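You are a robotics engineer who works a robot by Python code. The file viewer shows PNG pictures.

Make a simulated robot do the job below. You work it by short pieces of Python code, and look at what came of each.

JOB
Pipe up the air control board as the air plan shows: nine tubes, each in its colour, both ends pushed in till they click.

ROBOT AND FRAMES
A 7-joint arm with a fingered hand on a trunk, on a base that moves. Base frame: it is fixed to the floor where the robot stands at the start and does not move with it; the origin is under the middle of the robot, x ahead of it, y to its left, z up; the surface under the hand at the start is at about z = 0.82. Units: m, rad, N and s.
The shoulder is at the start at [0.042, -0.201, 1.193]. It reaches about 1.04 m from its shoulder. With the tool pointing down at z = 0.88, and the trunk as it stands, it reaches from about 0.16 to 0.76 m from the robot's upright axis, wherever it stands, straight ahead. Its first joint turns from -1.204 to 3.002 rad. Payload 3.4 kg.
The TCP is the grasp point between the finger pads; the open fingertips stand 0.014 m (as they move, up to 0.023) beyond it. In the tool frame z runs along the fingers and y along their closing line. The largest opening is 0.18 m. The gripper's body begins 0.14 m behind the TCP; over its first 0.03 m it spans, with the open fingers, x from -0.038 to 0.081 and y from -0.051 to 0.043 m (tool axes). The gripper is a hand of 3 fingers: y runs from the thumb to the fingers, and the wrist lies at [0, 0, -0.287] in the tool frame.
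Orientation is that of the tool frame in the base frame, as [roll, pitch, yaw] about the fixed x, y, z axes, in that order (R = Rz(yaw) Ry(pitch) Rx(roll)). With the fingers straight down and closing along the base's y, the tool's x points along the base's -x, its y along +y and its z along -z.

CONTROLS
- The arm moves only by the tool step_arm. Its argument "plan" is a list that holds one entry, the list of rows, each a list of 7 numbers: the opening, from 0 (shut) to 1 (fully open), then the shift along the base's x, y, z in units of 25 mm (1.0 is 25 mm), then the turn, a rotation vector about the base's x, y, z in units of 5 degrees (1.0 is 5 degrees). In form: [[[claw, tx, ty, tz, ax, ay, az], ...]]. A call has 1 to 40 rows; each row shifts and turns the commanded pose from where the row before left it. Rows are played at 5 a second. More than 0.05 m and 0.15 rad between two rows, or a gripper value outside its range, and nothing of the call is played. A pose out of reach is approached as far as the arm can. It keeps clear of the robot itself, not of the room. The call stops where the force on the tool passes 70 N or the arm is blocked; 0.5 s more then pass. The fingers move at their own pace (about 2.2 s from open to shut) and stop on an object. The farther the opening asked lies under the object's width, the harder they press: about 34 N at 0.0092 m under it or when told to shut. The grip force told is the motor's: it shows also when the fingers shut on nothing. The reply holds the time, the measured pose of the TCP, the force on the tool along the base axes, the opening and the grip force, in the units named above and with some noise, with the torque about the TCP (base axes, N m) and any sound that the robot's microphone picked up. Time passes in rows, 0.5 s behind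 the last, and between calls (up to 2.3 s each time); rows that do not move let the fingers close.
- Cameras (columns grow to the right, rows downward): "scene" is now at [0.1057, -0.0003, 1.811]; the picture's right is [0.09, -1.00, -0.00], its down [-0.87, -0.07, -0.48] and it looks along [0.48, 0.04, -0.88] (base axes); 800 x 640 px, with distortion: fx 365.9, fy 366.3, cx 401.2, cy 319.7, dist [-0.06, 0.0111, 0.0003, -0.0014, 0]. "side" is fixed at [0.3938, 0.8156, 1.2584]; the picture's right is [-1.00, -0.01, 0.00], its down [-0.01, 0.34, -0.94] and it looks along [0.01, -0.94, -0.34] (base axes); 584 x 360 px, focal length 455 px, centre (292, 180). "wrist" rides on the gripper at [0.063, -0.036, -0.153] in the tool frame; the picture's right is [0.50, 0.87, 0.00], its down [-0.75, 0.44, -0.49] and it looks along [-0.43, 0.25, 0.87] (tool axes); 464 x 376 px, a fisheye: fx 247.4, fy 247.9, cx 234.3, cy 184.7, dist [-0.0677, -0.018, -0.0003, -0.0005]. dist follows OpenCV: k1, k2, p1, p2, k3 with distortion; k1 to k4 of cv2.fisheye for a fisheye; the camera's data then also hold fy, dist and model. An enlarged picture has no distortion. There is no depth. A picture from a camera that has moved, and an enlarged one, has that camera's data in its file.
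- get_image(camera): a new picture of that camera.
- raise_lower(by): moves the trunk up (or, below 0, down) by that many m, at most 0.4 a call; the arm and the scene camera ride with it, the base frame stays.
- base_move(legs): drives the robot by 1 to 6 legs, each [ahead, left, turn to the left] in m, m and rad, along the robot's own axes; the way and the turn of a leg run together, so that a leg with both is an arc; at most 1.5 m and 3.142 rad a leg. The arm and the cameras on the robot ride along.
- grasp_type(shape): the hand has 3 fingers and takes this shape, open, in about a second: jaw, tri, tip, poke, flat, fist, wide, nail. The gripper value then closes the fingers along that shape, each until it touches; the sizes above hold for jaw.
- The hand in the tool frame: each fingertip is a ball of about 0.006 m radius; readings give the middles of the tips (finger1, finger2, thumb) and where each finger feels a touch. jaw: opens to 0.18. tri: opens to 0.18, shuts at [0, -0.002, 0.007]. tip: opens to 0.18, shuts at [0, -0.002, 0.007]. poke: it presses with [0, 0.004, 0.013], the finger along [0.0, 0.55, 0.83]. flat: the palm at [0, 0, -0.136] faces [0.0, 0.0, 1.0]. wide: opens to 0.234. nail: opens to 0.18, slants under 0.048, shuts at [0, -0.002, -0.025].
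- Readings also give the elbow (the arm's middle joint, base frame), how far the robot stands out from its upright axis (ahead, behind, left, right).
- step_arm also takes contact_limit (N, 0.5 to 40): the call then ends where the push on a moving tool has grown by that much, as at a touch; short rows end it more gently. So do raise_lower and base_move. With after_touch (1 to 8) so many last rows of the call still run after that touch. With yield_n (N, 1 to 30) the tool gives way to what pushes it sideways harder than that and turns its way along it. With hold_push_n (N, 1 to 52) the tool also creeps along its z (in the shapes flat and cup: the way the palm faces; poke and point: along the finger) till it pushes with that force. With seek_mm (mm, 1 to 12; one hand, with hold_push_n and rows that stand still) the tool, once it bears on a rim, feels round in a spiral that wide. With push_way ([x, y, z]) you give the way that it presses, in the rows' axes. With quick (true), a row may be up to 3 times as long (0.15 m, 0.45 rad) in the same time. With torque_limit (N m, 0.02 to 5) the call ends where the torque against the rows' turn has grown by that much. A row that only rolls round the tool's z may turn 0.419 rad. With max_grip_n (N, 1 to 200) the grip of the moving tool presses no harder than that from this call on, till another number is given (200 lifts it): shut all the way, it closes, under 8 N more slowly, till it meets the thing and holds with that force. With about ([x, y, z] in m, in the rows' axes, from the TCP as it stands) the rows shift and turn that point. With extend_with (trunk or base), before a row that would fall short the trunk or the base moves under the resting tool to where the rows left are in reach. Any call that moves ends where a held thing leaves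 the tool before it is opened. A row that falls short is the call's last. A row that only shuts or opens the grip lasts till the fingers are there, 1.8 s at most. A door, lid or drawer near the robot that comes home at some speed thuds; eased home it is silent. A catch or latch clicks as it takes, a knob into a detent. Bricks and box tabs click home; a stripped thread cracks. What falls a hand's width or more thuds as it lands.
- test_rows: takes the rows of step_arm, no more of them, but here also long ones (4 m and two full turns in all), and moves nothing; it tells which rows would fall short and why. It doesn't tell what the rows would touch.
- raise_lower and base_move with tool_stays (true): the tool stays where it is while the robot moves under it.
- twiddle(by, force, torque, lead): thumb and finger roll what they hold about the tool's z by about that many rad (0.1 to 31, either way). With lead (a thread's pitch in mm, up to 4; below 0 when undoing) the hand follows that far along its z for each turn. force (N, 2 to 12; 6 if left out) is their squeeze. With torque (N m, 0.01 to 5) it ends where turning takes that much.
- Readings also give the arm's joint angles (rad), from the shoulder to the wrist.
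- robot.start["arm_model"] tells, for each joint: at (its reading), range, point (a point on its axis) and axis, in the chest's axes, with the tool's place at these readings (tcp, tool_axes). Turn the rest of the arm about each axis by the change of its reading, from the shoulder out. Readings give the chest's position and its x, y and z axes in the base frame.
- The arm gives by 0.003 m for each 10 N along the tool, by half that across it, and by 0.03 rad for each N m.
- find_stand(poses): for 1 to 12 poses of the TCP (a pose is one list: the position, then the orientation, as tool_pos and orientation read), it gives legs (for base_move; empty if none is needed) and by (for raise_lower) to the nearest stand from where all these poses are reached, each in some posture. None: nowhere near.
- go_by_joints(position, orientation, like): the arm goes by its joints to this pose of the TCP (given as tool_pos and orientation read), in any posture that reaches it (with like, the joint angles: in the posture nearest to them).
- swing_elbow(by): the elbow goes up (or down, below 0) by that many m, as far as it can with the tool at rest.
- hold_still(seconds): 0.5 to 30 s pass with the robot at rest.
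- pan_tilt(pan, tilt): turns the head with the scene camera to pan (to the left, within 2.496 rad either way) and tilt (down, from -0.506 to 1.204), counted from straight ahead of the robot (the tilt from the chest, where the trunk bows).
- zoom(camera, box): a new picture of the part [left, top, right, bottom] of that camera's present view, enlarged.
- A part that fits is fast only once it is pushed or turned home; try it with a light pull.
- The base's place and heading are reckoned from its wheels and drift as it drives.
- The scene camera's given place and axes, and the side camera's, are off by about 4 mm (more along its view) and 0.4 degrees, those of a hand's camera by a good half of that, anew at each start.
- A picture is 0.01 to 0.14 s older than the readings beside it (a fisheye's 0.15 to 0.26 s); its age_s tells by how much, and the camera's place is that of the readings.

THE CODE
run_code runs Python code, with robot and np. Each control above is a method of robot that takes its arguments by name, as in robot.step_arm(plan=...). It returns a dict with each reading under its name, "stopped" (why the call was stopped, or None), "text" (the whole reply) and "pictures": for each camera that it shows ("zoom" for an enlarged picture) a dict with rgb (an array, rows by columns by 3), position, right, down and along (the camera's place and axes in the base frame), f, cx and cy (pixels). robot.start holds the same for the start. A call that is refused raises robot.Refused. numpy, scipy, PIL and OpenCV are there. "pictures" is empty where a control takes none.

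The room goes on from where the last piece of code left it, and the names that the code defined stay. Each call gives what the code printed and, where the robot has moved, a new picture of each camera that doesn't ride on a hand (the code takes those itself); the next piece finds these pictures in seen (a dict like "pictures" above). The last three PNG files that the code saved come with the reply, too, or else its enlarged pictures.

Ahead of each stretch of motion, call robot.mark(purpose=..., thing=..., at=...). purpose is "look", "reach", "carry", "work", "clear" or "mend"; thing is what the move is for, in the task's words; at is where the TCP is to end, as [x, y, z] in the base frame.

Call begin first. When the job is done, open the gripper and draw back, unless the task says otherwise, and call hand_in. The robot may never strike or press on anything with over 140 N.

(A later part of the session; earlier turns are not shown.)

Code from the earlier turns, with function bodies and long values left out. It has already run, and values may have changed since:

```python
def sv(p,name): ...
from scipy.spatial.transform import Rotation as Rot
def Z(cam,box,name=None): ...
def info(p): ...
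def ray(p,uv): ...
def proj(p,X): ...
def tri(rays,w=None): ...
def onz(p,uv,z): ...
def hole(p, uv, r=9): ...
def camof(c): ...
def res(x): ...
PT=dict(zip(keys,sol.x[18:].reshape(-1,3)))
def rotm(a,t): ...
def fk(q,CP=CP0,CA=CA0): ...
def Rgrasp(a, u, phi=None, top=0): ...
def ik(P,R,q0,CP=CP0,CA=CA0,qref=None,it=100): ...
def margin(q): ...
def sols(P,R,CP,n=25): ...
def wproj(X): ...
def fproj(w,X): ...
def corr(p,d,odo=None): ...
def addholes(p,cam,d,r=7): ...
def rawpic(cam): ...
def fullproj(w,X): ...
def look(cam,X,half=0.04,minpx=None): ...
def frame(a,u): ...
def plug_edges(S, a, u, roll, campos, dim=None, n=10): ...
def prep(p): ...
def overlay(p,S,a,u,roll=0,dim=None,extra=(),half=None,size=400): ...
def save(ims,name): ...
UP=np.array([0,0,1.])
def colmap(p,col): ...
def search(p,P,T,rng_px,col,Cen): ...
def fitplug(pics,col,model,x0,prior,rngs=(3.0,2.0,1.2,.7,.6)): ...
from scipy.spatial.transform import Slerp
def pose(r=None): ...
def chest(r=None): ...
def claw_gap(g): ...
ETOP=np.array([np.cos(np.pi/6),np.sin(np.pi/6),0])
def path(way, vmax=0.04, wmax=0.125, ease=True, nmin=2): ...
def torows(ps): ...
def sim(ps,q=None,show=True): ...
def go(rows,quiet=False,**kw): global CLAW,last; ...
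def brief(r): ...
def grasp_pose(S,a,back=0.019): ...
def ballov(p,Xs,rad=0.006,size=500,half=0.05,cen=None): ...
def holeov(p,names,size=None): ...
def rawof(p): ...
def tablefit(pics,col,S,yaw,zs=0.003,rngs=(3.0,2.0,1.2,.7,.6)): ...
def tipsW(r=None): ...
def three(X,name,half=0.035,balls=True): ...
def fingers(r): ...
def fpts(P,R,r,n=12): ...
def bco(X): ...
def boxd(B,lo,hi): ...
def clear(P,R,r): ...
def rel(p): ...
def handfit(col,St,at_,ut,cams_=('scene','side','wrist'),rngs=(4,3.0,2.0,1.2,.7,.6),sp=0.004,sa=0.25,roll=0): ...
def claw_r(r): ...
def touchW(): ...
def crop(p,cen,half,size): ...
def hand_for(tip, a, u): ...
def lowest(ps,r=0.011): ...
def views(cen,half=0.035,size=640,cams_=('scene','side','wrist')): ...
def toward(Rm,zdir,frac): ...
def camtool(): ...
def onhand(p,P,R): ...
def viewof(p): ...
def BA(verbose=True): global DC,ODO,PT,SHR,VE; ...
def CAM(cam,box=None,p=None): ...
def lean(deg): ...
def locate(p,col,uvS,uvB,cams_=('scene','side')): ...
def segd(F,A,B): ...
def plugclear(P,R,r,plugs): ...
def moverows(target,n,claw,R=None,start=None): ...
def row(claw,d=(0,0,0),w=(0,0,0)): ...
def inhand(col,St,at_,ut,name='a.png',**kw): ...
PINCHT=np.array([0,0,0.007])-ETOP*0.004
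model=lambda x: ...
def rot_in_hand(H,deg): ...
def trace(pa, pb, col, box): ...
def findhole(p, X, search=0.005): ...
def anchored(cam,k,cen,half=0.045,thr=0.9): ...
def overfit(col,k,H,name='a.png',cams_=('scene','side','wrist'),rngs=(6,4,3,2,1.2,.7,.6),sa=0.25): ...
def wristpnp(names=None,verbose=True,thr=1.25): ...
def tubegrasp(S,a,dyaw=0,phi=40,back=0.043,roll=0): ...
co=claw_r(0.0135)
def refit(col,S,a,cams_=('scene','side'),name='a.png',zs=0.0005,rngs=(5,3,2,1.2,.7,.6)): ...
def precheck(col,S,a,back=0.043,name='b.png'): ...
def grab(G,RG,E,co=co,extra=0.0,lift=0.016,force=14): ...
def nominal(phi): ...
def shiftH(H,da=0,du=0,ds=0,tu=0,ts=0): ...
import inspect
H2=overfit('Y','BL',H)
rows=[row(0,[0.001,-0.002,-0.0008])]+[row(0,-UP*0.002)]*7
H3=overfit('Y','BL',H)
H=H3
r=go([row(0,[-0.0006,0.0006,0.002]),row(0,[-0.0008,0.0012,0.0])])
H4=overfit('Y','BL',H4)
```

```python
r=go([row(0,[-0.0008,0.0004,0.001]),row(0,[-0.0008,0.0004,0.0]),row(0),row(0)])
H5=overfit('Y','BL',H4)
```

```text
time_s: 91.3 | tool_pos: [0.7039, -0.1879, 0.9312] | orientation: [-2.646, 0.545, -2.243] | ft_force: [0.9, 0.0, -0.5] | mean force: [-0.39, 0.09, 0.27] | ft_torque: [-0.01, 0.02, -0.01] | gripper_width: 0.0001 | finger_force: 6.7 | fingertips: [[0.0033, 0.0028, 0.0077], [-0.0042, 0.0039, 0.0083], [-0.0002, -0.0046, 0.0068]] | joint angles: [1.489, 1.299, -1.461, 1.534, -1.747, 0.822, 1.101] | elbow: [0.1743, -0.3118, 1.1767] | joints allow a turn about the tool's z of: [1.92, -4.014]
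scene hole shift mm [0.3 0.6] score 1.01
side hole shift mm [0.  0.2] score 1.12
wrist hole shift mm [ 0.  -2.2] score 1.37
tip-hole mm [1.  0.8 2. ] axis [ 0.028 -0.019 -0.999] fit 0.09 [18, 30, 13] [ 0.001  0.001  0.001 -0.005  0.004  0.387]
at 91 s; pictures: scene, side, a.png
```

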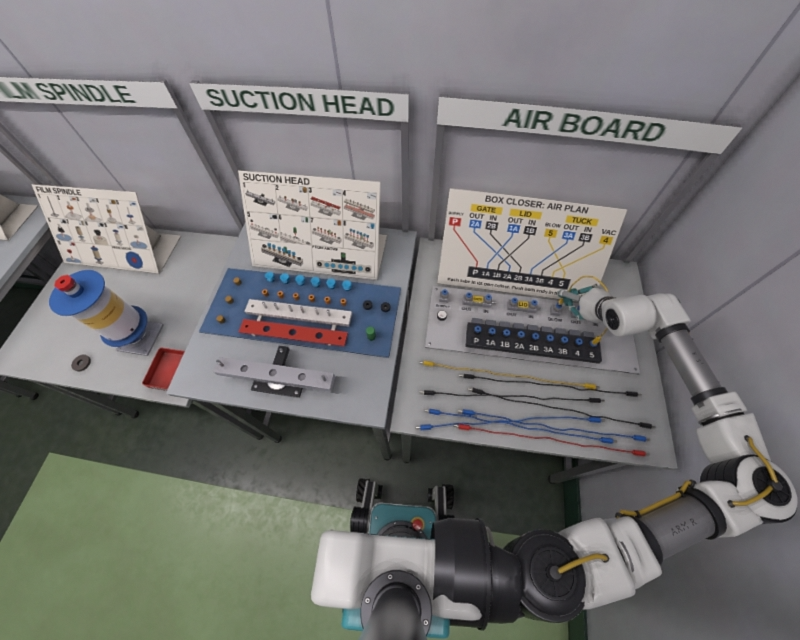

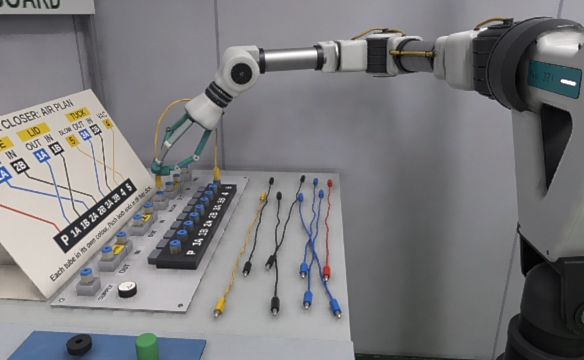

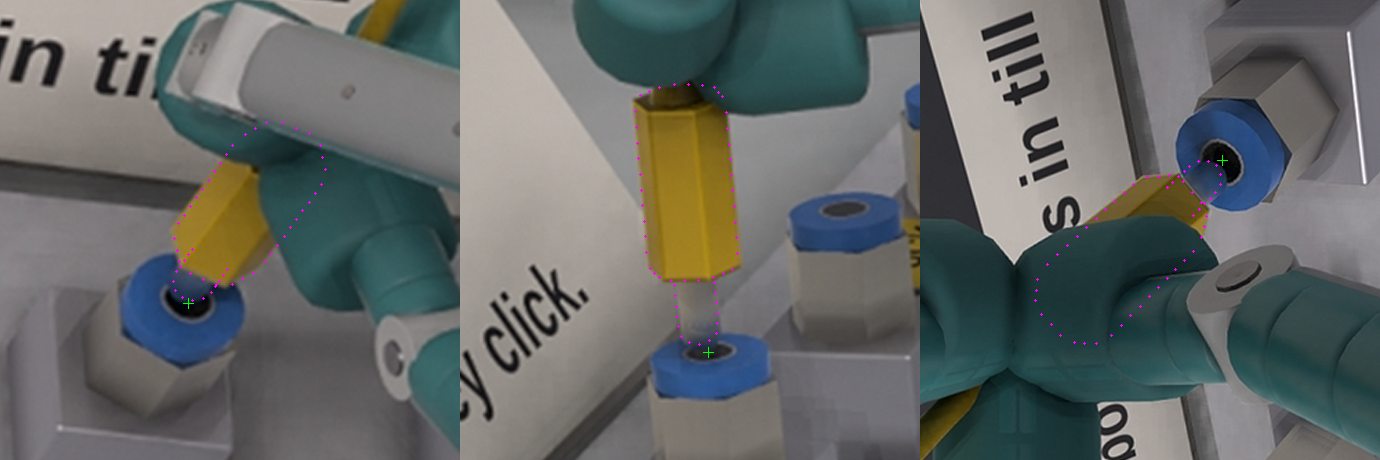

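```python
H=H5
r=go([row(0,[-0.0013,0.0,-0.001]),row(0,[0,0,-0.001])]+[row(0,-UP*0.002)]*6+[row(0)]*2,contact_limit=4)
H6=overfit('Y','BL',H)
```

```text
time_s: 93.3 | tool_pos: [0.701, -0.1872, 0.9223] | orientation: [-2.646, 0.545, -2.243] | ft_force: [0.0, -1.2, -0.2] | ft_torque: [-0.01, 0.02, -0.01] | gripper_width: 0.0001 | finger_force: 11.7 | fingertips: [[0.002, 0.0023, 0.0076], [-0.0042, 0.0039, 0.0083], [-0.0002, -0.0046, 0.0068]] | joint angles: [1.473, 1.3, -1.461, 1.538, -1.754, 0.806, 1.105] | elbow: [0.1744, -0.3117, 1.1771] | joints allow a turn about the tool's z of: [1.92, -4.014] | stopped in row 7: the force on the tool changed by as much as was asked; the commanded pose now lies on the row's line, as far along as the tool got
scene hole shift mm [-0.4  0.8] score 0.59
side hole shift mm [0.1 0.3] score 0.76
wrist hole shift mm [ 2.  -2.1] score 0.7
tip-hole mm [ 0.3 -1.  -6.7] axis [ 0.041 -0.036 -0.999] fit 0.07 [17, 30, 8] [-0.    -0.001 -0.002 -0.01  -0.019  0.406]
at 93 s; pictures: scene, side, a.png
```

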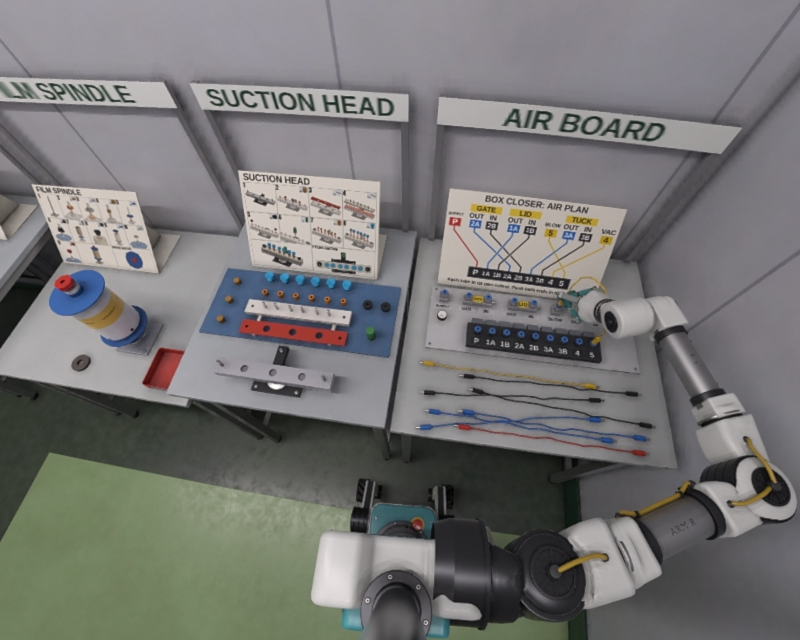

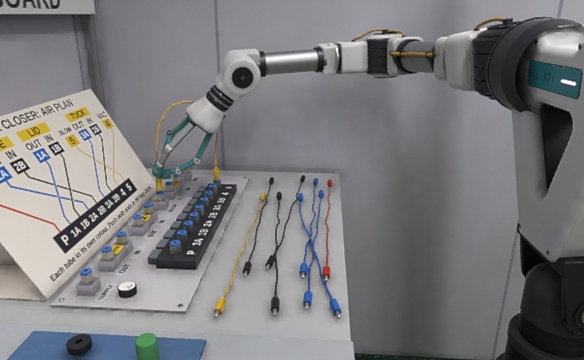

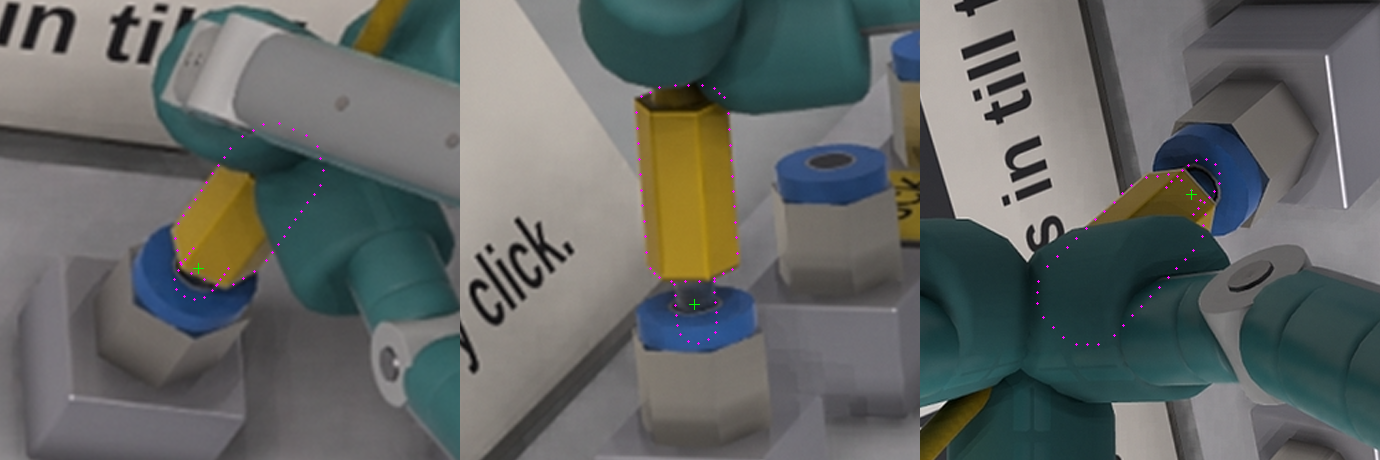

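```python
H=H6
P,R=pose(); hz=R[:,2].copy(); hz[2]=0; hz/=np.linalg.norm(hz); print(hz)
r=go([row(0,-UP*0.002)]*3+[row(0)]*3,max_grip_n=20)
print(touchW())
H7=overfit('Y','BL',H)
```

```text
[0.99574726 0.09212701 0.        ]
time_s: 94.6 | tool_pos: [0.7015, -0.1868, 0.9207] | orientation: [-2.65, 0.54, -2.246] | ft_force: [0.8, 0.2, 3.4] | mean force: [-0.2, 0.17, 4.14] | ft_torque: [0.0, 0.0, -0.03] | gripper_width: 0.0001 | finger_force: 20.3 | fingertips: [[0.002, 0.0023, 0.0076], [-0.0037, 0.0043, 0.0063], [0.0005, -0.004, 0.0072]] | joint angles: [1.468, 1.297, -1.461, 1.532, -1.751, 0.806, 1.101] | elbow: [0.1746, -0.3111, 1.1691] | joints allow a turn about the tool's z of: [1.92, -4.014]
[]
scene hole shift mm [0.1 0.6] score 0.55
side hole shift mm [0.1 0.2] score 0.76
wrist hole shift mm [ 1.6 -2.7] score 0.72
tip-hole mm [ 0.1 -0.8 -7.2] axis [ 0.024 -0.026 -0.999] fit 0.07 [15, 28, 8] [-0.001 -0.    -0.001  0.009  0.014  0.385]
at 95 s; pictures: scene, side, a.png
```

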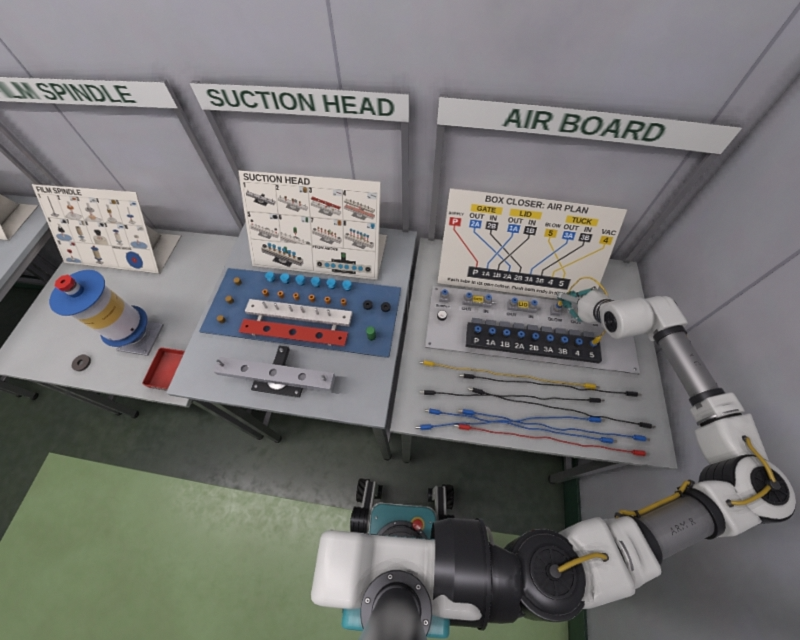

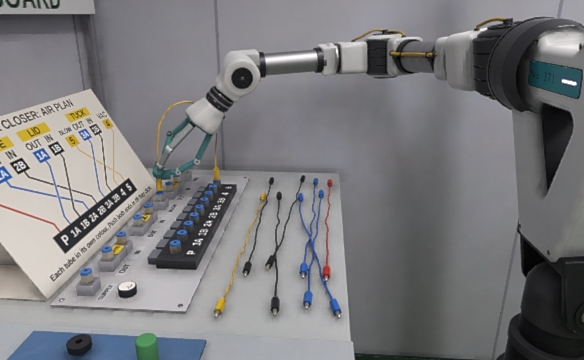

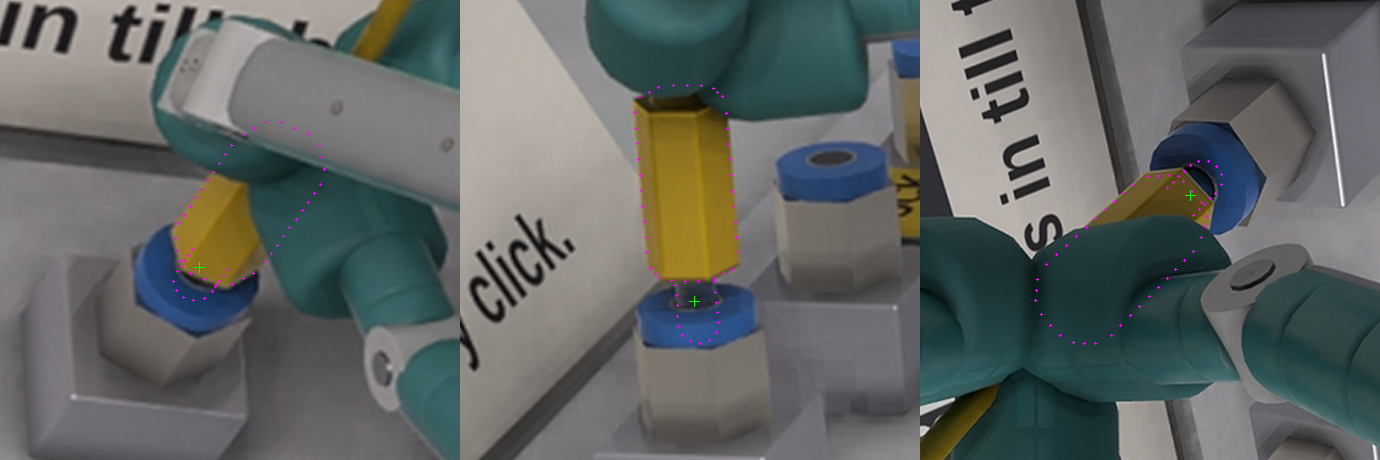

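```python
r=go([row(0,-UP*0.002-hz*0.0001)]*4+[row(0)]*3)
print(r['text'][-300:] if 'heard' in r['text'] else '')
H7=overfit('Y','BL',H7)
```

```text
time_s: 96.1 | tool_pos: [0.7015, -0.1868, 0.9155] | orientation: [-2.645, 0.546, -2.243] | ft_force: [0.4, 0.4, 9.1] | mean force: [-0.26, 0.21, 8.4] | ft_torque: [-0.03, -0.1, -0.05] | gripper_width: 0.0001 | finger_force: 19.3 | fingertips: [[0.0017, 0.0021, 0.0059], [-0.0034, 0.0021, 0.0072], [0.0005, -0.004, 0.0072]] | joint angles: [1.457, 1.299, -1.463, 1.532, -1.754, 0.787, 1.105] | elbow: [0.1751, -0.3117, 1.1733] | joints allow a turn about the tool's z of: [1.92, -4.014]

scene hole shift mm [-0.6  1. ] score 0.43
side hole shift mm [0.  0.3] score 0.76
wrist hole shift mm [ 2.1 -4. ] score 0.64
tip-hole mm [ 0.3 -0.9 -9.4] axis [ 0.008  0.038 -0.999] fit 0.07 [5, 27, 8] [-0.003 -0.    -0.003  0.01   0.065 -0.201]
at 96 s; pictures: scene, side, a.png
```

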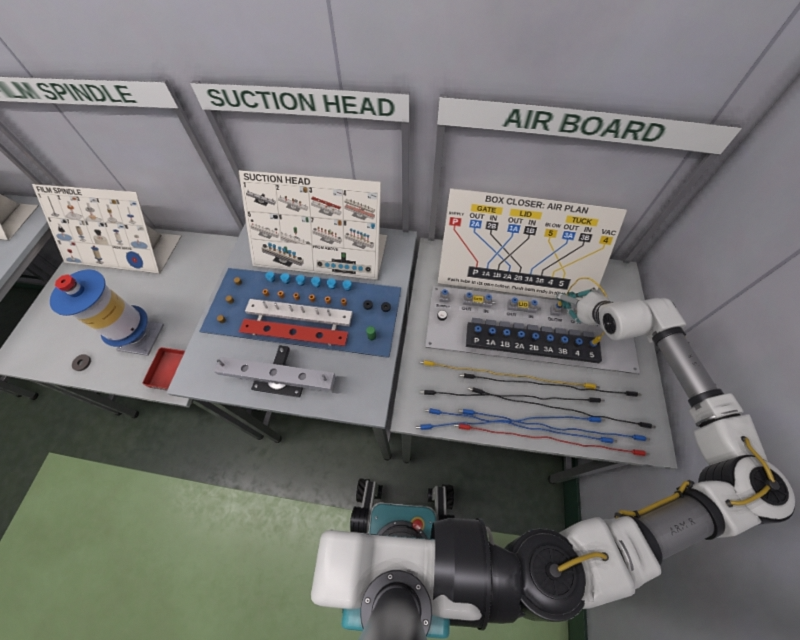

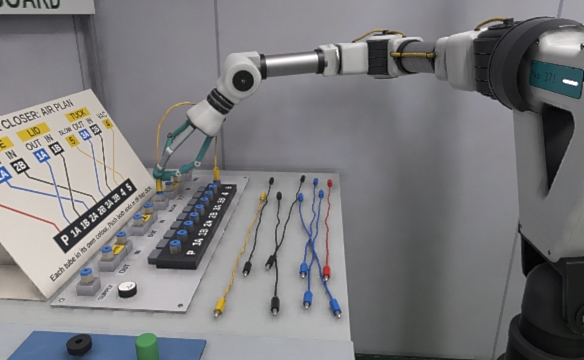

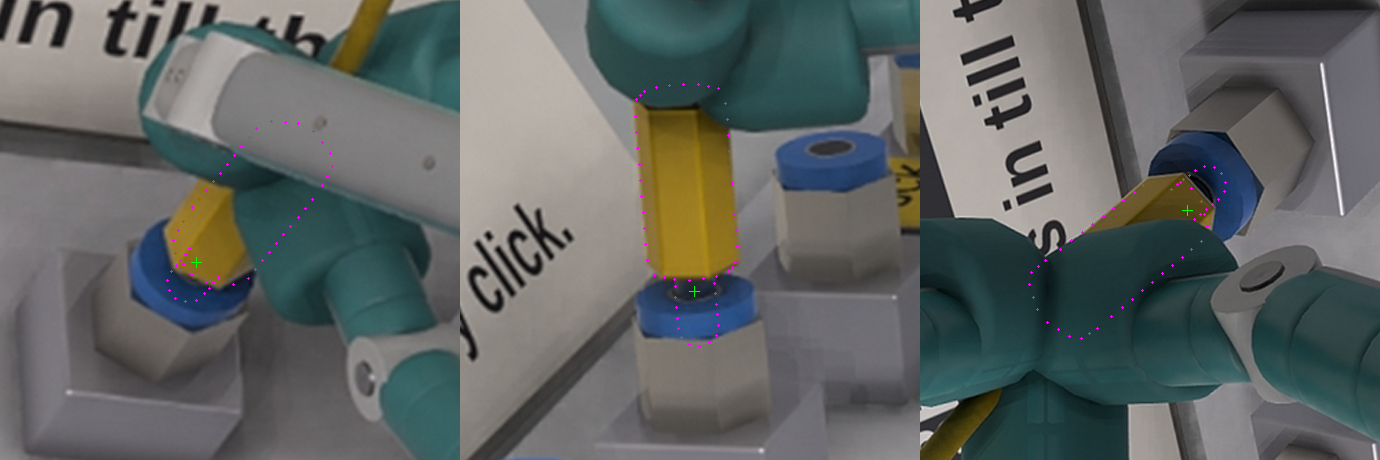

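```python
r=go([row(0,-UP*0.002-hz*0.0001)]*4+[row(0)]*3)
print(r['text'][-300:] if 'heard' in r['text'] else '')
save(views(PT['BL']+UP*0.018,0.035,460),'a.png')
```

```text
time_s: 97.6 | tool_pos: [0.7019, -0.1873, 0.9094] | orientation: [-2.637, 0.546, -2.238] | ft_force: [0.1, 0.7, 11.1] | mean force: [-0.86, 0.17, 10.99] | ft_torque: [0.03, -0.11, -0.02] | gripper_width: 0.0001 | finger_force: 19.7 | fingertips: [[-0.0009, 0.0023, 0.0056], [-0.005, 0.002, 0.0074], [0.0005, -0.004, 0.0072]] | joint angles: [1.445, 1.295, -1.464, 1.529, -1.766, 0.77, 1.108] | elbow: [0.1778, -0.3102, 1.17] | joints allow a turn about the tool's z of: [1.92, -4.014] | heard: snap
 travel left (down, up): [-0.3, 0.242]
robot x, y, heading: [0.0009, 0.2513, -0.001]
stands out: [0.718, 0.264, 0.258, 0.633]
chest position: [0.0236, 0.2464, 1.1929]
chest axes: [[0.9974, -0.0005, -0.0726], [0.0008, 1.0, 0.0047], [0.0726, -0.0048, 0.9974]]
head pan, tilt: [0.086, 1.066]
heard: snap
Traceback (most recent call last):
  File "code91", line 3, in <module>
    save(views(PT['BL']+UP*0.018,0.035,460),'a.png')
    ~~~~^^^^^^^^^^^^^^^^^^^^^^^^^^^^^^^^^^^^^^^^^^^^
  File "code17", line 96, in save
    H=max(i.shape[0] for i in ims)
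  File "code17", line 96, in <genexpr>
    H=max(i.shape[0] for i in ims)
          ^^^^^^^
AttributeError: 'dict' object has no attribute 'shape'
at 98 s; pictures: scene, side, 692_zoom.png, 694_zoom.png, 696_zoom.png
```

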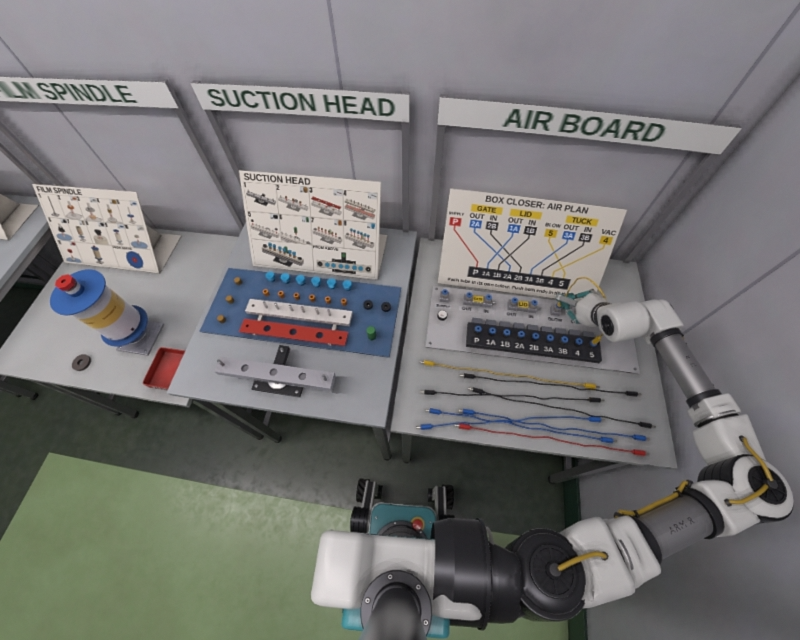

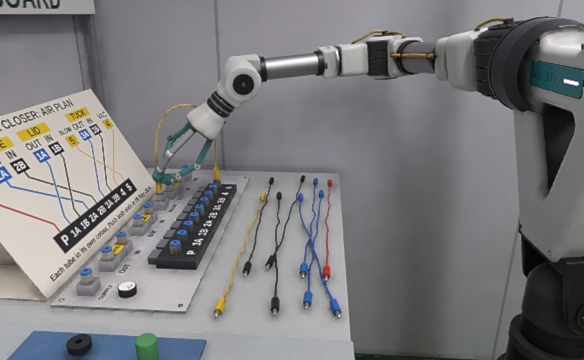

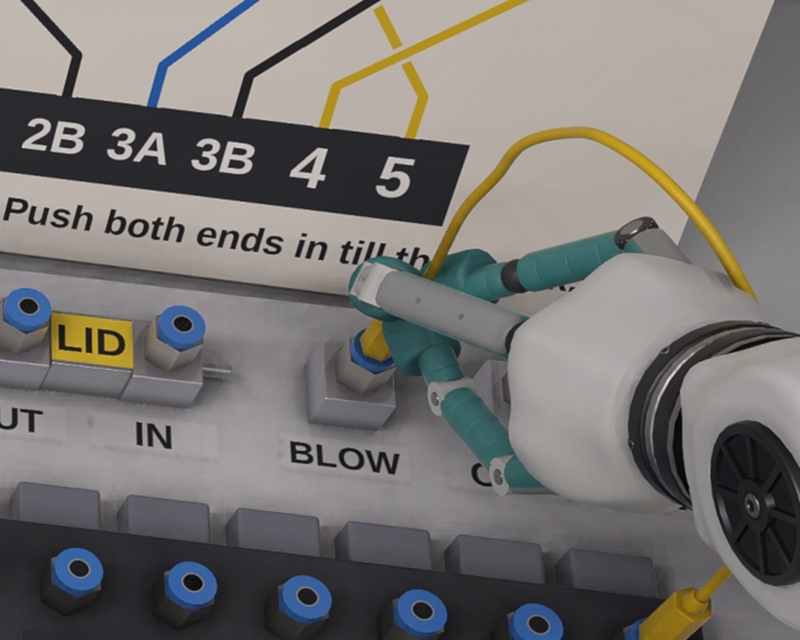

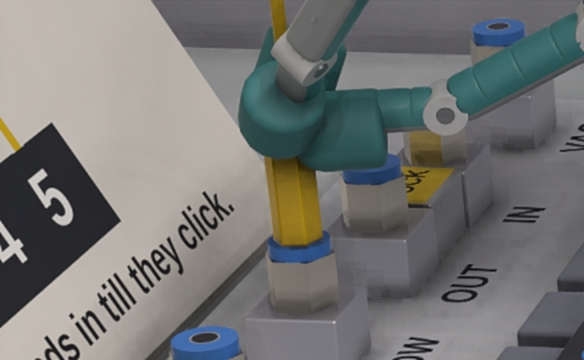

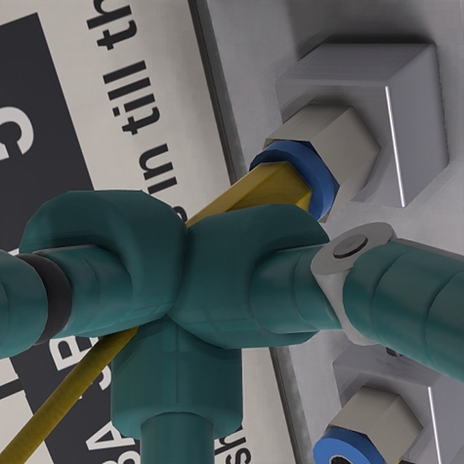

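```python
def V3(cen,half=0.035,size=460,name='a.png',cams_=('scene','side','wrist')):
    v=views(cen,half,size,cams_)
    v=list(v.values()) if isinstance(v,dict) else v
    ims=[(x['rgb'] if isinstance(x,dict) else x) for x in v]
    save(ims,name); return v
r=go([row(0,UP*0.004)]*4+[row(0)]*3)
V3(PT['BL']+UP*0.018)
pL=look('scene',[0.42,0.10,0.83],0.2); sv(pL,'b.png')
pR=look('scene',[0.42,-0.27,0.83],0.2); sv(pR,'c.png')
```

```text
time_s: 99.4 | tool_pos: [0.7016, -0.1871, 0.916] | orientation: [-2.648, 0.531, -2.246] | ft_force: [-1.4, 0.8, -7.1] | mean force: [-0.68, 0.87, -5.29] | ft_torque: [-0.03, 0.06, 0.0] | gripper_width: 0.0001 | finger_force: 20.3 | fingertips: [[0.0001, 0.0038, 0.0063], [-0.0045, 0.0032, 0.0081], [0.0005, -0.004, 0.0072]] | joint angles: [1.461, 1.297, -1.454, 1.536, -1.765, 0.812, 1.108] | elbow: [0.1774, -0.3129, 1.1748] | joints allow a turn about the tool's z of: [1.92, -4.014]
at 99 s; pictures: scene, side, a.png, b.png, c.png
```

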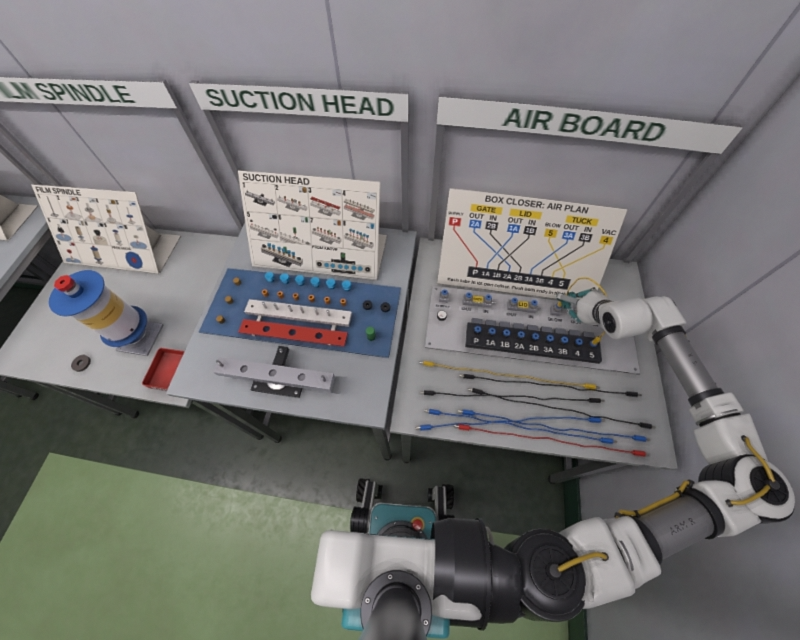

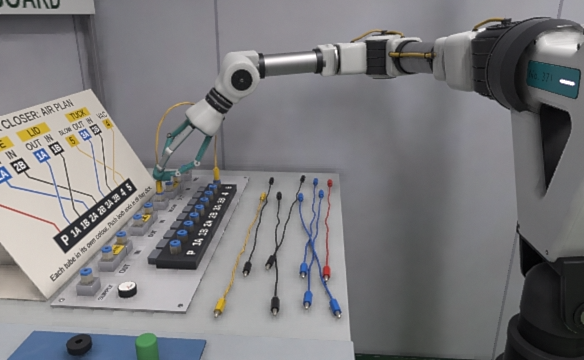

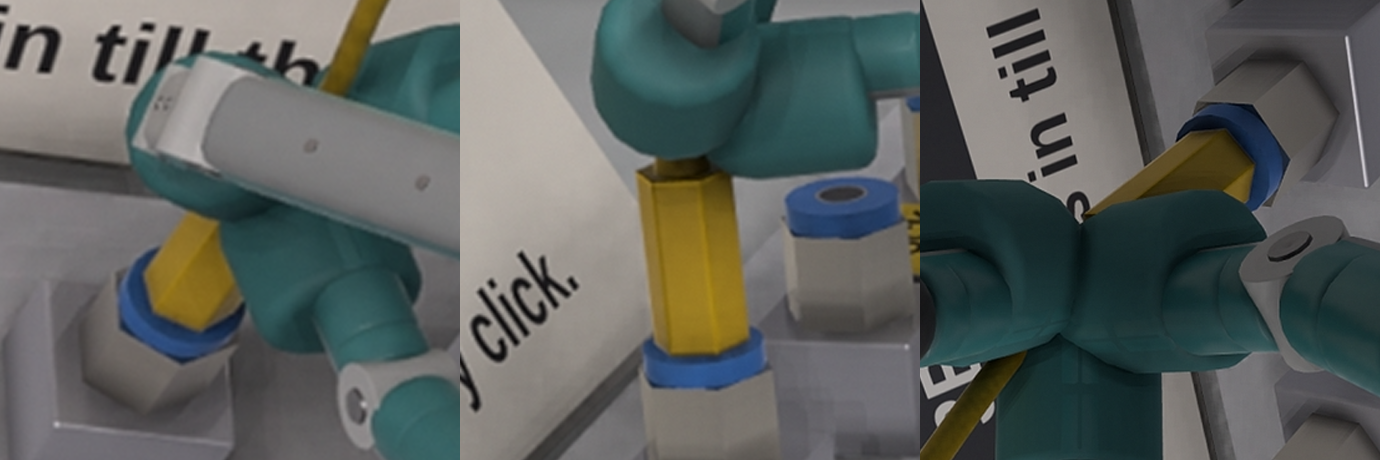

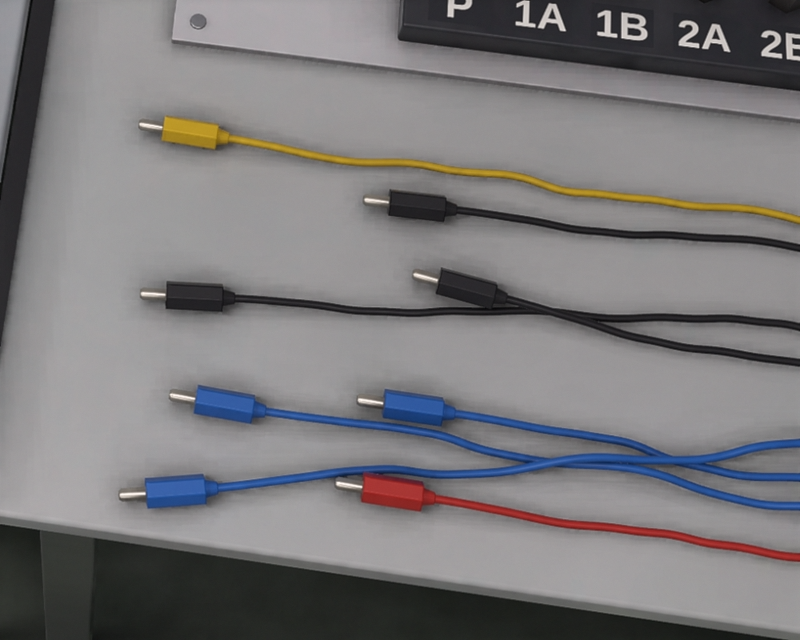

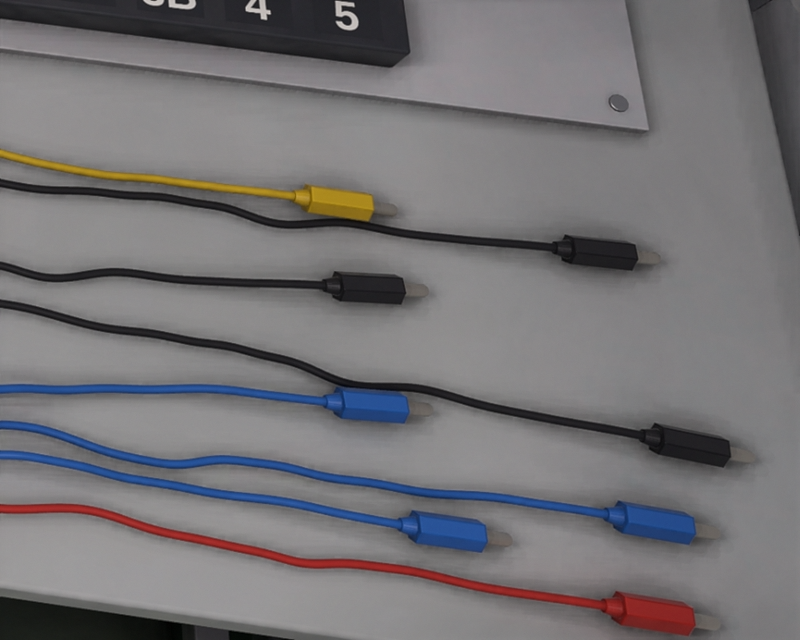

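```python
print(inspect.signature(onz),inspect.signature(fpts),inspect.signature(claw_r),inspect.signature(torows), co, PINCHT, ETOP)
S_,a_,ims=locate(pR,'B',(433,410),(325,401))
print(S_,a_)
for nm,pts in dict(K2=[(0,303),(100,327),(200,343),(260,353),(300,364),(340,381),(400,387),(470,402)],B1=[(0,388),(100,388),(200,388),(270,394),(325,401)],B2=[(0,425),(100,450),(170,464),(240,461),(330,478)],K3=[(0,265),(50,278),(110,272),(200,280),(320,285)]).items():
    print(nm,[np.round(onz(pR,uv,0.8243)[:2],4).tolist() for uv in pts])
G,RG=tubegrasp(S_,a_,0,41)
print(G,clear(G,RG,0.0135))
F=fpts(0.0135); print(type(F),len(F))
try:
    for f in F: print(np.shape(f))
except Exception as e: print(e)
```

```text
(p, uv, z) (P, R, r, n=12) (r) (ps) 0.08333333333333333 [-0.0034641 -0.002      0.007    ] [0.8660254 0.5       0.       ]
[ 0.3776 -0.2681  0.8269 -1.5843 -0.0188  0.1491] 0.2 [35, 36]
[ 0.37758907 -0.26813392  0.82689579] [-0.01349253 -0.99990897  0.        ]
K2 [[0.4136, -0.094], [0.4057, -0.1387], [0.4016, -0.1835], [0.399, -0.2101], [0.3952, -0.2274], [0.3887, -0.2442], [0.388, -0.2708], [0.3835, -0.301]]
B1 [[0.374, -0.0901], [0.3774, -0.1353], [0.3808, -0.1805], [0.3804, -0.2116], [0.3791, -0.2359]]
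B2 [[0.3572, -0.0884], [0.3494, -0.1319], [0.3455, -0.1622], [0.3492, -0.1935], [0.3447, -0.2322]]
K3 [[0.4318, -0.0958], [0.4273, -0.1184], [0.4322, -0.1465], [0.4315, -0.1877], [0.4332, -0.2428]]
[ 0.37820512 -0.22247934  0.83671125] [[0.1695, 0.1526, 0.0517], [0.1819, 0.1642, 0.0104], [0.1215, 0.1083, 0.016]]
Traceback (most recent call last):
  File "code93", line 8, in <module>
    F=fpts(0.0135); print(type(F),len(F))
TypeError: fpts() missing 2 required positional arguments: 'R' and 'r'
at 99 s; pictures: 711_zoom.png, 713_zoom.png
```

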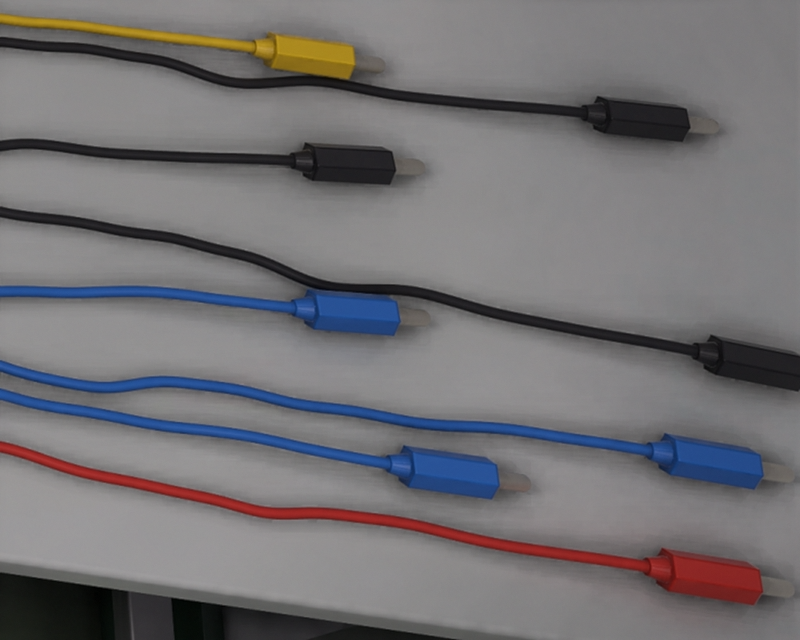

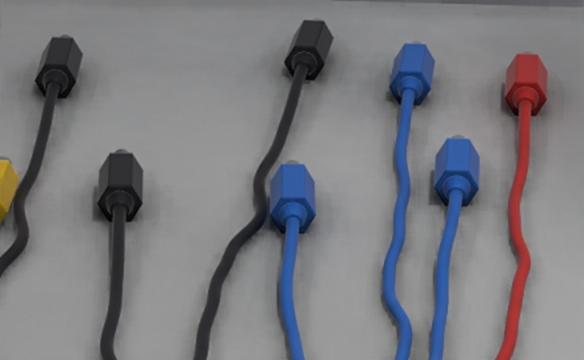

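```python
np.set_printoptions(precision=4,suppress=True,linewidth=160)
for r_ in (0.0135,0.011,0.0045):
    F=fpts(G,RG,r_); print(r_,type(F),len(F))
    for f in F:
        f=np.array(f[0] if isinstance(f,tuple) else f); print(f.shape); print((f[:6,:3]-np.array([S_[0],S_[1]+0.043,0.8213])) if f.ndim==2 else f)
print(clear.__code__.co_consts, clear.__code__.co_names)
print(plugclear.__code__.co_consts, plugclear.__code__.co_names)
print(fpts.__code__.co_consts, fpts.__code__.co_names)
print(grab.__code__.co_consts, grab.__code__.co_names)
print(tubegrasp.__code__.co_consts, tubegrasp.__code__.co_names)
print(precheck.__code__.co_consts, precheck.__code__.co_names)
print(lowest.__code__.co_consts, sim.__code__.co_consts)
```

```text
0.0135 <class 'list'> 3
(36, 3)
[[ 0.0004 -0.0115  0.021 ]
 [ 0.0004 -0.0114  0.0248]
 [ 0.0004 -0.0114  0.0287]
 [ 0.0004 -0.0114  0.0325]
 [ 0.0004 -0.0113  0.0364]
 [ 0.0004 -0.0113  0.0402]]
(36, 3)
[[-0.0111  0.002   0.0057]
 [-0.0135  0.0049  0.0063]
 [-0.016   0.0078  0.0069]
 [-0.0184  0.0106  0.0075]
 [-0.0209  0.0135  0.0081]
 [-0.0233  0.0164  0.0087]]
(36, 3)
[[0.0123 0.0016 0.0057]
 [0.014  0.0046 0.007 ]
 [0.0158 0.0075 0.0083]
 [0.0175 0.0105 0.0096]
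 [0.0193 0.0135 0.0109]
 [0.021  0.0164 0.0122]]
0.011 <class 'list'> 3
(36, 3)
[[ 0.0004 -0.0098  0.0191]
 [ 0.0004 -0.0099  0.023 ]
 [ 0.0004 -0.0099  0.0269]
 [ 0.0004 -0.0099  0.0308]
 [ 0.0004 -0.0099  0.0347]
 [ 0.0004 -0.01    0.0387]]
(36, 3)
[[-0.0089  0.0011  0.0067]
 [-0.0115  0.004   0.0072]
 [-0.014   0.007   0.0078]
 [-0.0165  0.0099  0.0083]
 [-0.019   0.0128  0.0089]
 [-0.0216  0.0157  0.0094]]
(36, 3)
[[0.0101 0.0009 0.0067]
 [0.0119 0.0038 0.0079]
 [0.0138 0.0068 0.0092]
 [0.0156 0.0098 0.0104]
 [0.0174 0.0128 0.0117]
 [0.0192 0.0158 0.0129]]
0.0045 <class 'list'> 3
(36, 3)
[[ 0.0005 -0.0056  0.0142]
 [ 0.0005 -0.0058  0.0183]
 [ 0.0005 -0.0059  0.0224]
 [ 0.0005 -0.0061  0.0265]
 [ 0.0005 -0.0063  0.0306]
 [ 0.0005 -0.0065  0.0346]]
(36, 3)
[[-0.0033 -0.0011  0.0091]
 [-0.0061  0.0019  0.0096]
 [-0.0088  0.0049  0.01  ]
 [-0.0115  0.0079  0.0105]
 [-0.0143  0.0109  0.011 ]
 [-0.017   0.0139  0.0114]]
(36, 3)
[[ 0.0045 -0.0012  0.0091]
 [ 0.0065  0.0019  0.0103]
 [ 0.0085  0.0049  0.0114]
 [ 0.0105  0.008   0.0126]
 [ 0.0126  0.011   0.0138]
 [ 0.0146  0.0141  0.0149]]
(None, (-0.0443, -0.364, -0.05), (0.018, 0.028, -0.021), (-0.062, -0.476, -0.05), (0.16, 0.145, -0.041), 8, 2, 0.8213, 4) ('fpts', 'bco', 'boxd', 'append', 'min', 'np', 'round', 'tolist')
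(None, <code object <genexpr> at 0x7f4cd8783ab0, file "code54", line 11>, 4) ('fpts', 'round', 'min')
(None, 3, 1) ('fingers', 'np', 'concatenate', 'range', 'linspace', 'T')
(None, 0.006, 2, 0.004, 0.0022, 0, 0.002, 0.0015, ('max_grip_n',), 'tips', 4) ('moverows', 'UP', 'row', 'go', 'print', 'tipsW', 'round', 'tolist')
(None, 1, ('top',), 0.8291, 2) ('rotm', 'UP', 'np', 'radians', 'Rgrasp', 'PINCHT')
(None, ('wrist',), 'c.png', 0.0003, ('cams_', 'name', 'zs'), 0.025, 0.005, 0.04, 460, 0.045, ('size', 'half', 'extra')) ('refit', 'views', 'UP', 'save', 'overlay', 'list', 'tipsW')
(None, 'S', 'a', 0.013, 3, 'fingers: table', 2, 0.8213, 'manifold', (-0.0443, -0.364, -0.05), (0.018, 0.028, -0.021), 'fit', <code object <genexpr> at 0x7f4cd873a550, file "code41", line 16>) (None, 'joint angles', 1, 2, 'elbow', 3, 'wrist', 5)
at 99 s; pictures: none, as the robot has not moved
```

```python
P,R=pose()
ub=R@ETOP; ub[2]=0; ub/=np.linalg.norm(ub)
PRE=G-a_*0.045+UP*0.016+np.array([0.001,0,0])
W1=P+ub*0.035+UP*0.022
Rm=Slerp([0,1],Rot.from_matrix([R,RG]))
W2=np.array([0.56,-0.165,0.975]); W3=PRE+UP*0.045-a_*0.015+np.array([0.02,0,0])
way=[(W1,R,0.2),(W2,Rm(0.3).as_matrix(),0.15),(W3,RG,co),(PRE,RG,co)]
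out=path(way,vmax=0.04,wmax=0.14)
print(type(out),len(out))
ps=out
try:
    sim(ps); lowest(ps,0.0135)
except Exception as e:
    import traceback; traceback.print_exc()
print(ps[0])
```

```text
<class 'list'> 18
True [ 1.5   1.39 -1.44  1.65 -1.75  0.91  1.07] elbow [ 0.14 -0.33  1.18] wrist [ 0.48 -0.2   1.17]
True [ 1.54  1.4  -1.43  1.7  -1.76  1.04  1.03] elbow [ 0.14 -0.33  1.19] wrist [ 0.47 -0.19  1.19]
True [ 1.59  1.39 -1.42  1.76 -1.77  1.19  0.98] elbow [ 0.14 -0.33  1.19] wrist [ 0.46 -0.17  1.21]
True [ 1.63  1.38 -1.41  1.8  -1.78  1.33  0.93] elbow [ 0.15 -0.32  1.2 ] wrist [ 0.46 -0.15  1.23]
True [ 1.65  1.36 -1.41  1.83 -1.8   1.45  0.88] elbow [ 0.15 -0.32  1.2 ] wrist [ 0.45 -0.13  1.24]
True [ 1.67  1.34 -1.42  1.86 -1.82  1.56  0.82] elbow [ 0.16 -0.32  1.2 ] wrist [ 0.45 -0.12  1.24]
True [ 1.69  1.31 -1.44  1.88 -1.84  1.66  0.76] elbow [ 0.17 -0.32  1.2 ] wrist [ 0.45 -0.1   1.24]
True [ 1.7   1.28 -1.46  1.91 -1.87  1.74  0.71] elbow [ 0.18 -0.31  1.2 ] wrist [ 0.45 -0.08  1.24]
True [ 1.7   1.25 -1.48  1.94 -1.89  1.82  0.67] elbow [ 0.19 -0.31  1.2 ] wrist [ 0.45 -0.06  1.23]
True [ 1.7   1.21 -1.52  1.97 -1.93  1.89  0.62] elbow [ 0.21 -0.3   1.2 ] wrist [ 0.45 -0.04  1.21]
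True [ 1.69  1.18 -1.55  2.   -1.96  1.96  0.59] elbow [ 0.22 -0.3   1.2 ] wrist [ 0.44 -0.02  1.19]
True [ 1.69  1.14 -1.62  2.03 -1.99  2.01  0.56] elbow [ 0.23 -0.29  1.2 ] wrist [0.44 0.   1.17]
True [ 1.8   1.08 -1.83  2.05 -1.99  2.    0.56] elbow [ 0.25 -0.28  1.22] wrist [0.43 0.02 1.14]
True [ 1.84  1.02 -1.97  2.08 -1.99  2.01  0.57] elbow [ 0.27 -0.26  1.23] wrist [0.41 0.04 1.11]
True [ 1.84  0.96 -2.07  2.1  -2.01  2.01  0.59] elbow [ 0.28 -0.25  1.23] wrist [0.4  0.05 1.08]
True [ 1.8   0.98 -2.1   2.11 -2.05  1.97  0.62] elbow [ 0.28 -0.26  1.21] wrist [0.39 0.04 1.05]
True [ 1.78  0.99 -2.12  2.11 -2.08  1.95  0.63] elbow [ 0.28 -0.26  1.21] wrist [0.38 0.04 1.04]
[ 0.678 -0.195  0.877] fingers: table 0.103 manifold 0.079 fit 0.066
[ 0.663 -0.193  0.882] fingers: table 0.109 manifold 0.086 fit 0.07
[ 0.635 -0.188  0.893] fingers: table 0.121 manifold 0.096 fit 0.078
[ 0.604 -0.184  0.904] fingers: table 0.132 manifold 0.107 fit 0.086
[ 0.575 -0.183  0.913] fingers: table 0.141 manifold 0.115 fit 0.097
[ 0.55  -0.186  0.917] fingers: table 0.144 manifold 0.119 fit 0.106
[ 0.528 -0.191  0.919] fingers: table 0.143 manifold 0.119 fit 0.114
[ 0.507 -0.196  0.92 ] fingers: table 0.14 manifold 0.119 fit 0.119
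[ 0.488 -0.2    0.919] fingers: table 0.135 manifold 0.121 fit 0.125
[ 0.471 -0.205  0.918] fingers: table 0.128 manifold 0.121 fit 0.131
[ 0.456 -0.209  0.916] fingers: table 0.121 manifold 0.122 fit 0.138
[ 0.441 -0.213  0.912] fingers: table 0.112 manifold 0.123 fit 0.146
[ 0.428 -0.217  0.907] fingers: table 0.101 manifold 0.126 fit 0.15
[ 0.415 -0.22   0.901] fingers: table 0.09 manifold 0.13 fit 0.151
[ 0.402 -0.222  0.894] fingers: table 0.077 manifold 0.129 fit 0.152
[ 0.39  -0.224  0.882] fingers: table 0.062 manifold 0.127 fit 0.158
[ 0.378 -0.233  0.856] fingers: table 0.035 manifold 0.125 fit 0.163
[ 0.373 -0.238  0.842] fingers: table 0.022 manifold 0.126 fit 0.167
(array([ 0.668 , -0.1969,  0.938 ]), array([[-0.539 , -0.5374,  0.6486],
       [-0.6731,  0.7377,  0.052 ],
       [-0.5064, -0.4086, -0.7594]]), np.float64(0.2))
at 99 s; pictures: none, as the robot has not moved
```

```python
ps2=path(way+[(G+UP*0.002-a_*0.045,RG,co),(G,RG,co)],vmax=0.04,wmax=0.14)
print(robot.test_rows(plan=[torows(ps2)])['text'])
print([ (j['range']) for j in robot.start['arm_model']['joints']] if 'joints' in robot.start['arm_model'] else robot.start['arm_model'])
```

```text
every row is in reach
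fingertips at the last pose, as now bent (base frame): [[0.408, -0.218, 0.814], [0.406, -0.217, 0.81], [0.415, -0.216, 0.811]]
{'at': [1.87256, 0.51033, -1.20602, 1.69297, -1.29172, 2.00957, 2.85274], 'range': [[-1.15192, 2.96706], [-0.40143, 2.56563], [-2.56563, 2.56563], [0.03491, 2.51327], [-2.86234, 2.86234], [-2.00713, 2.00713], [-3.00197, 3.00197]], 'point': [[0.0158, -0.1222, 0.0008], [0.0158, -0.1971, 0.001], [0.1119, -0.2534, 0.0315], [0.3466, -0.3586, 0.1178], [0.3999, -0.2721, 0.1779], [0.3907, -0.043, 0.2789], [0.3949, -0.0433, 0.2241]], 'axis': [[-0.0002, -1.0, 0.0032], [0.3005, -0.0032, -0.9538], [0.8321, -0.4879, 0.2638], [-0.447, -0.3084, 0.8397], [0.2244, 0.87, 0.439], [-0.9555, 0.2849, -0.076], [0.0777, -0.0054, -0.997]], 'slides': [False, False, False, False, False, False, False], 'tcp': [0.413, -0.0446, -0.0074], 'tool_axes': [[-0.997, 0.0, -0.0777], [0.0004, 1.0, -0.0054], [0.0777, -0.0054, -0.997]]}
at 99 s; pictures: scene, side
```

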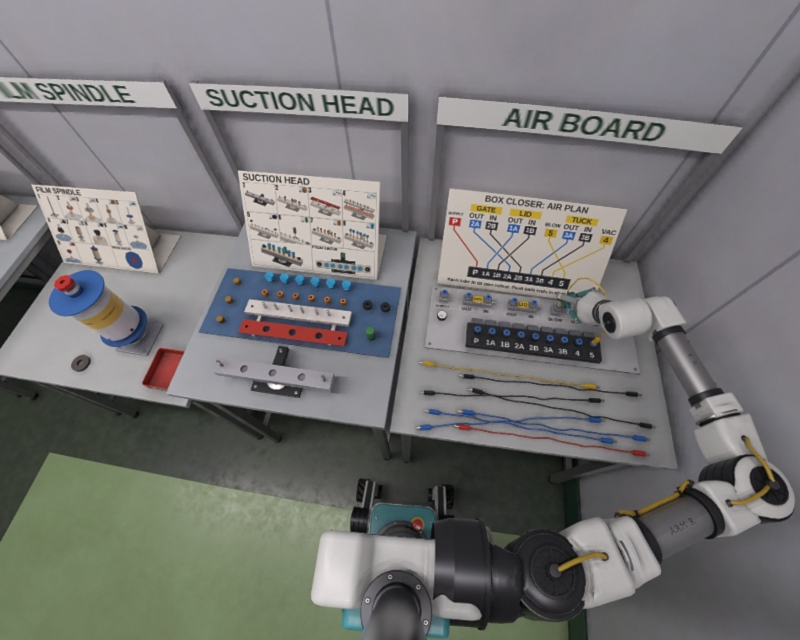

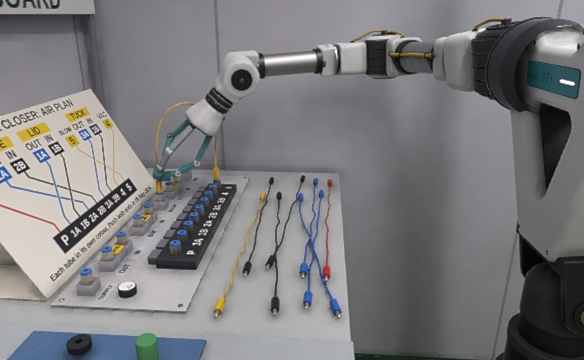

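```python
def release(claw=0.2):
    P,R=pose(); ub=R@ETOP; ub[2]=0; ub/=np.linalg.norm(ub)
    robot.mark(purpose='clear',thing='plugged tube',at=list(map(float,P+ub*0.035+UP*0.025)))
    r=go([row(claw),row(claw,ub*0.006+UP*0.002),row(claw,ub*0.015+UP*0.01),row(claw,ub*0.014+UP*0.013)],quiet=True,contact_limit=None) if False else go([row(claw),row(claw,ub*0.006+UP*0.002),row(claw,ub*0.015+UP*0.01),row(claw,ub*0.014+UP*0.013)],quiet=True)
    print('released',r['tool_pos'],r['ft_force'],r['stopped']); return r
release()
P,R=pose()
way=[(P,R,0.2),(W2,Rm(0.3).as_matrix(),0.15),(W3,RG,co),(PRE,RG,co)]
ps=path(way,vmax=0.04,wmax=0.14)
robot.mark(purpose='reach',thing='blue tube, right plug',at=list(map(float,G)))
r=go(torows(ps)+[row(co)]*2)
print(PRE,np.degrees(np.linalg.norm(Rot.from_matrix(pose()[1]@RG.T).as_rotvec())))
E=wristpnp(); print(E)
precheck('B',S_,a_)
```

```text
released [0.6686, -0.1968, 0.9403] [0.8, -0.6, -6.0] None
time_s: 105.9 | tool_pos: [0.3779, -0.1774, 0.856] | orientation: [2.614, -0.718, -0.851] | ft_force: [0.0, -0.7, 0.5] | mean force: [0.38, -0.01, -0.15] | ft_torque: [0.01, 0.0, 0.0] | gripper_width: 0.0156 | finger_force: 0.0 | fingertips: [[0.0123, 0.0071, 0.0069], [-0.012, 0.0068, 0.0068], [-0.0004, -0.014, 0.0086]] | joint angles: [1.841, 0.96, -2.19, 2.128, -2.047, 1.934, 0.663] | elbow: [0.2832, -0.2501, 1.2217] | joints allow a turn about the tool's z of: [2.269, -3.665] | heard: pop
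[ 0.3798 -0.1775  0.8527] 0.6093594333073205
pnp: few holes []
true-read mm [0. 0. 0.] +- [3. 3. 3.] rot [0. 0. 0.] [] res None
[0. 0. 0.]
plug [ 0.3777 -0.267   0.8271 -1.5825 -0.0265 -0.081 ] 0.07 [34]
at 106 s; pictures: scene, side, c.png, b.png
```

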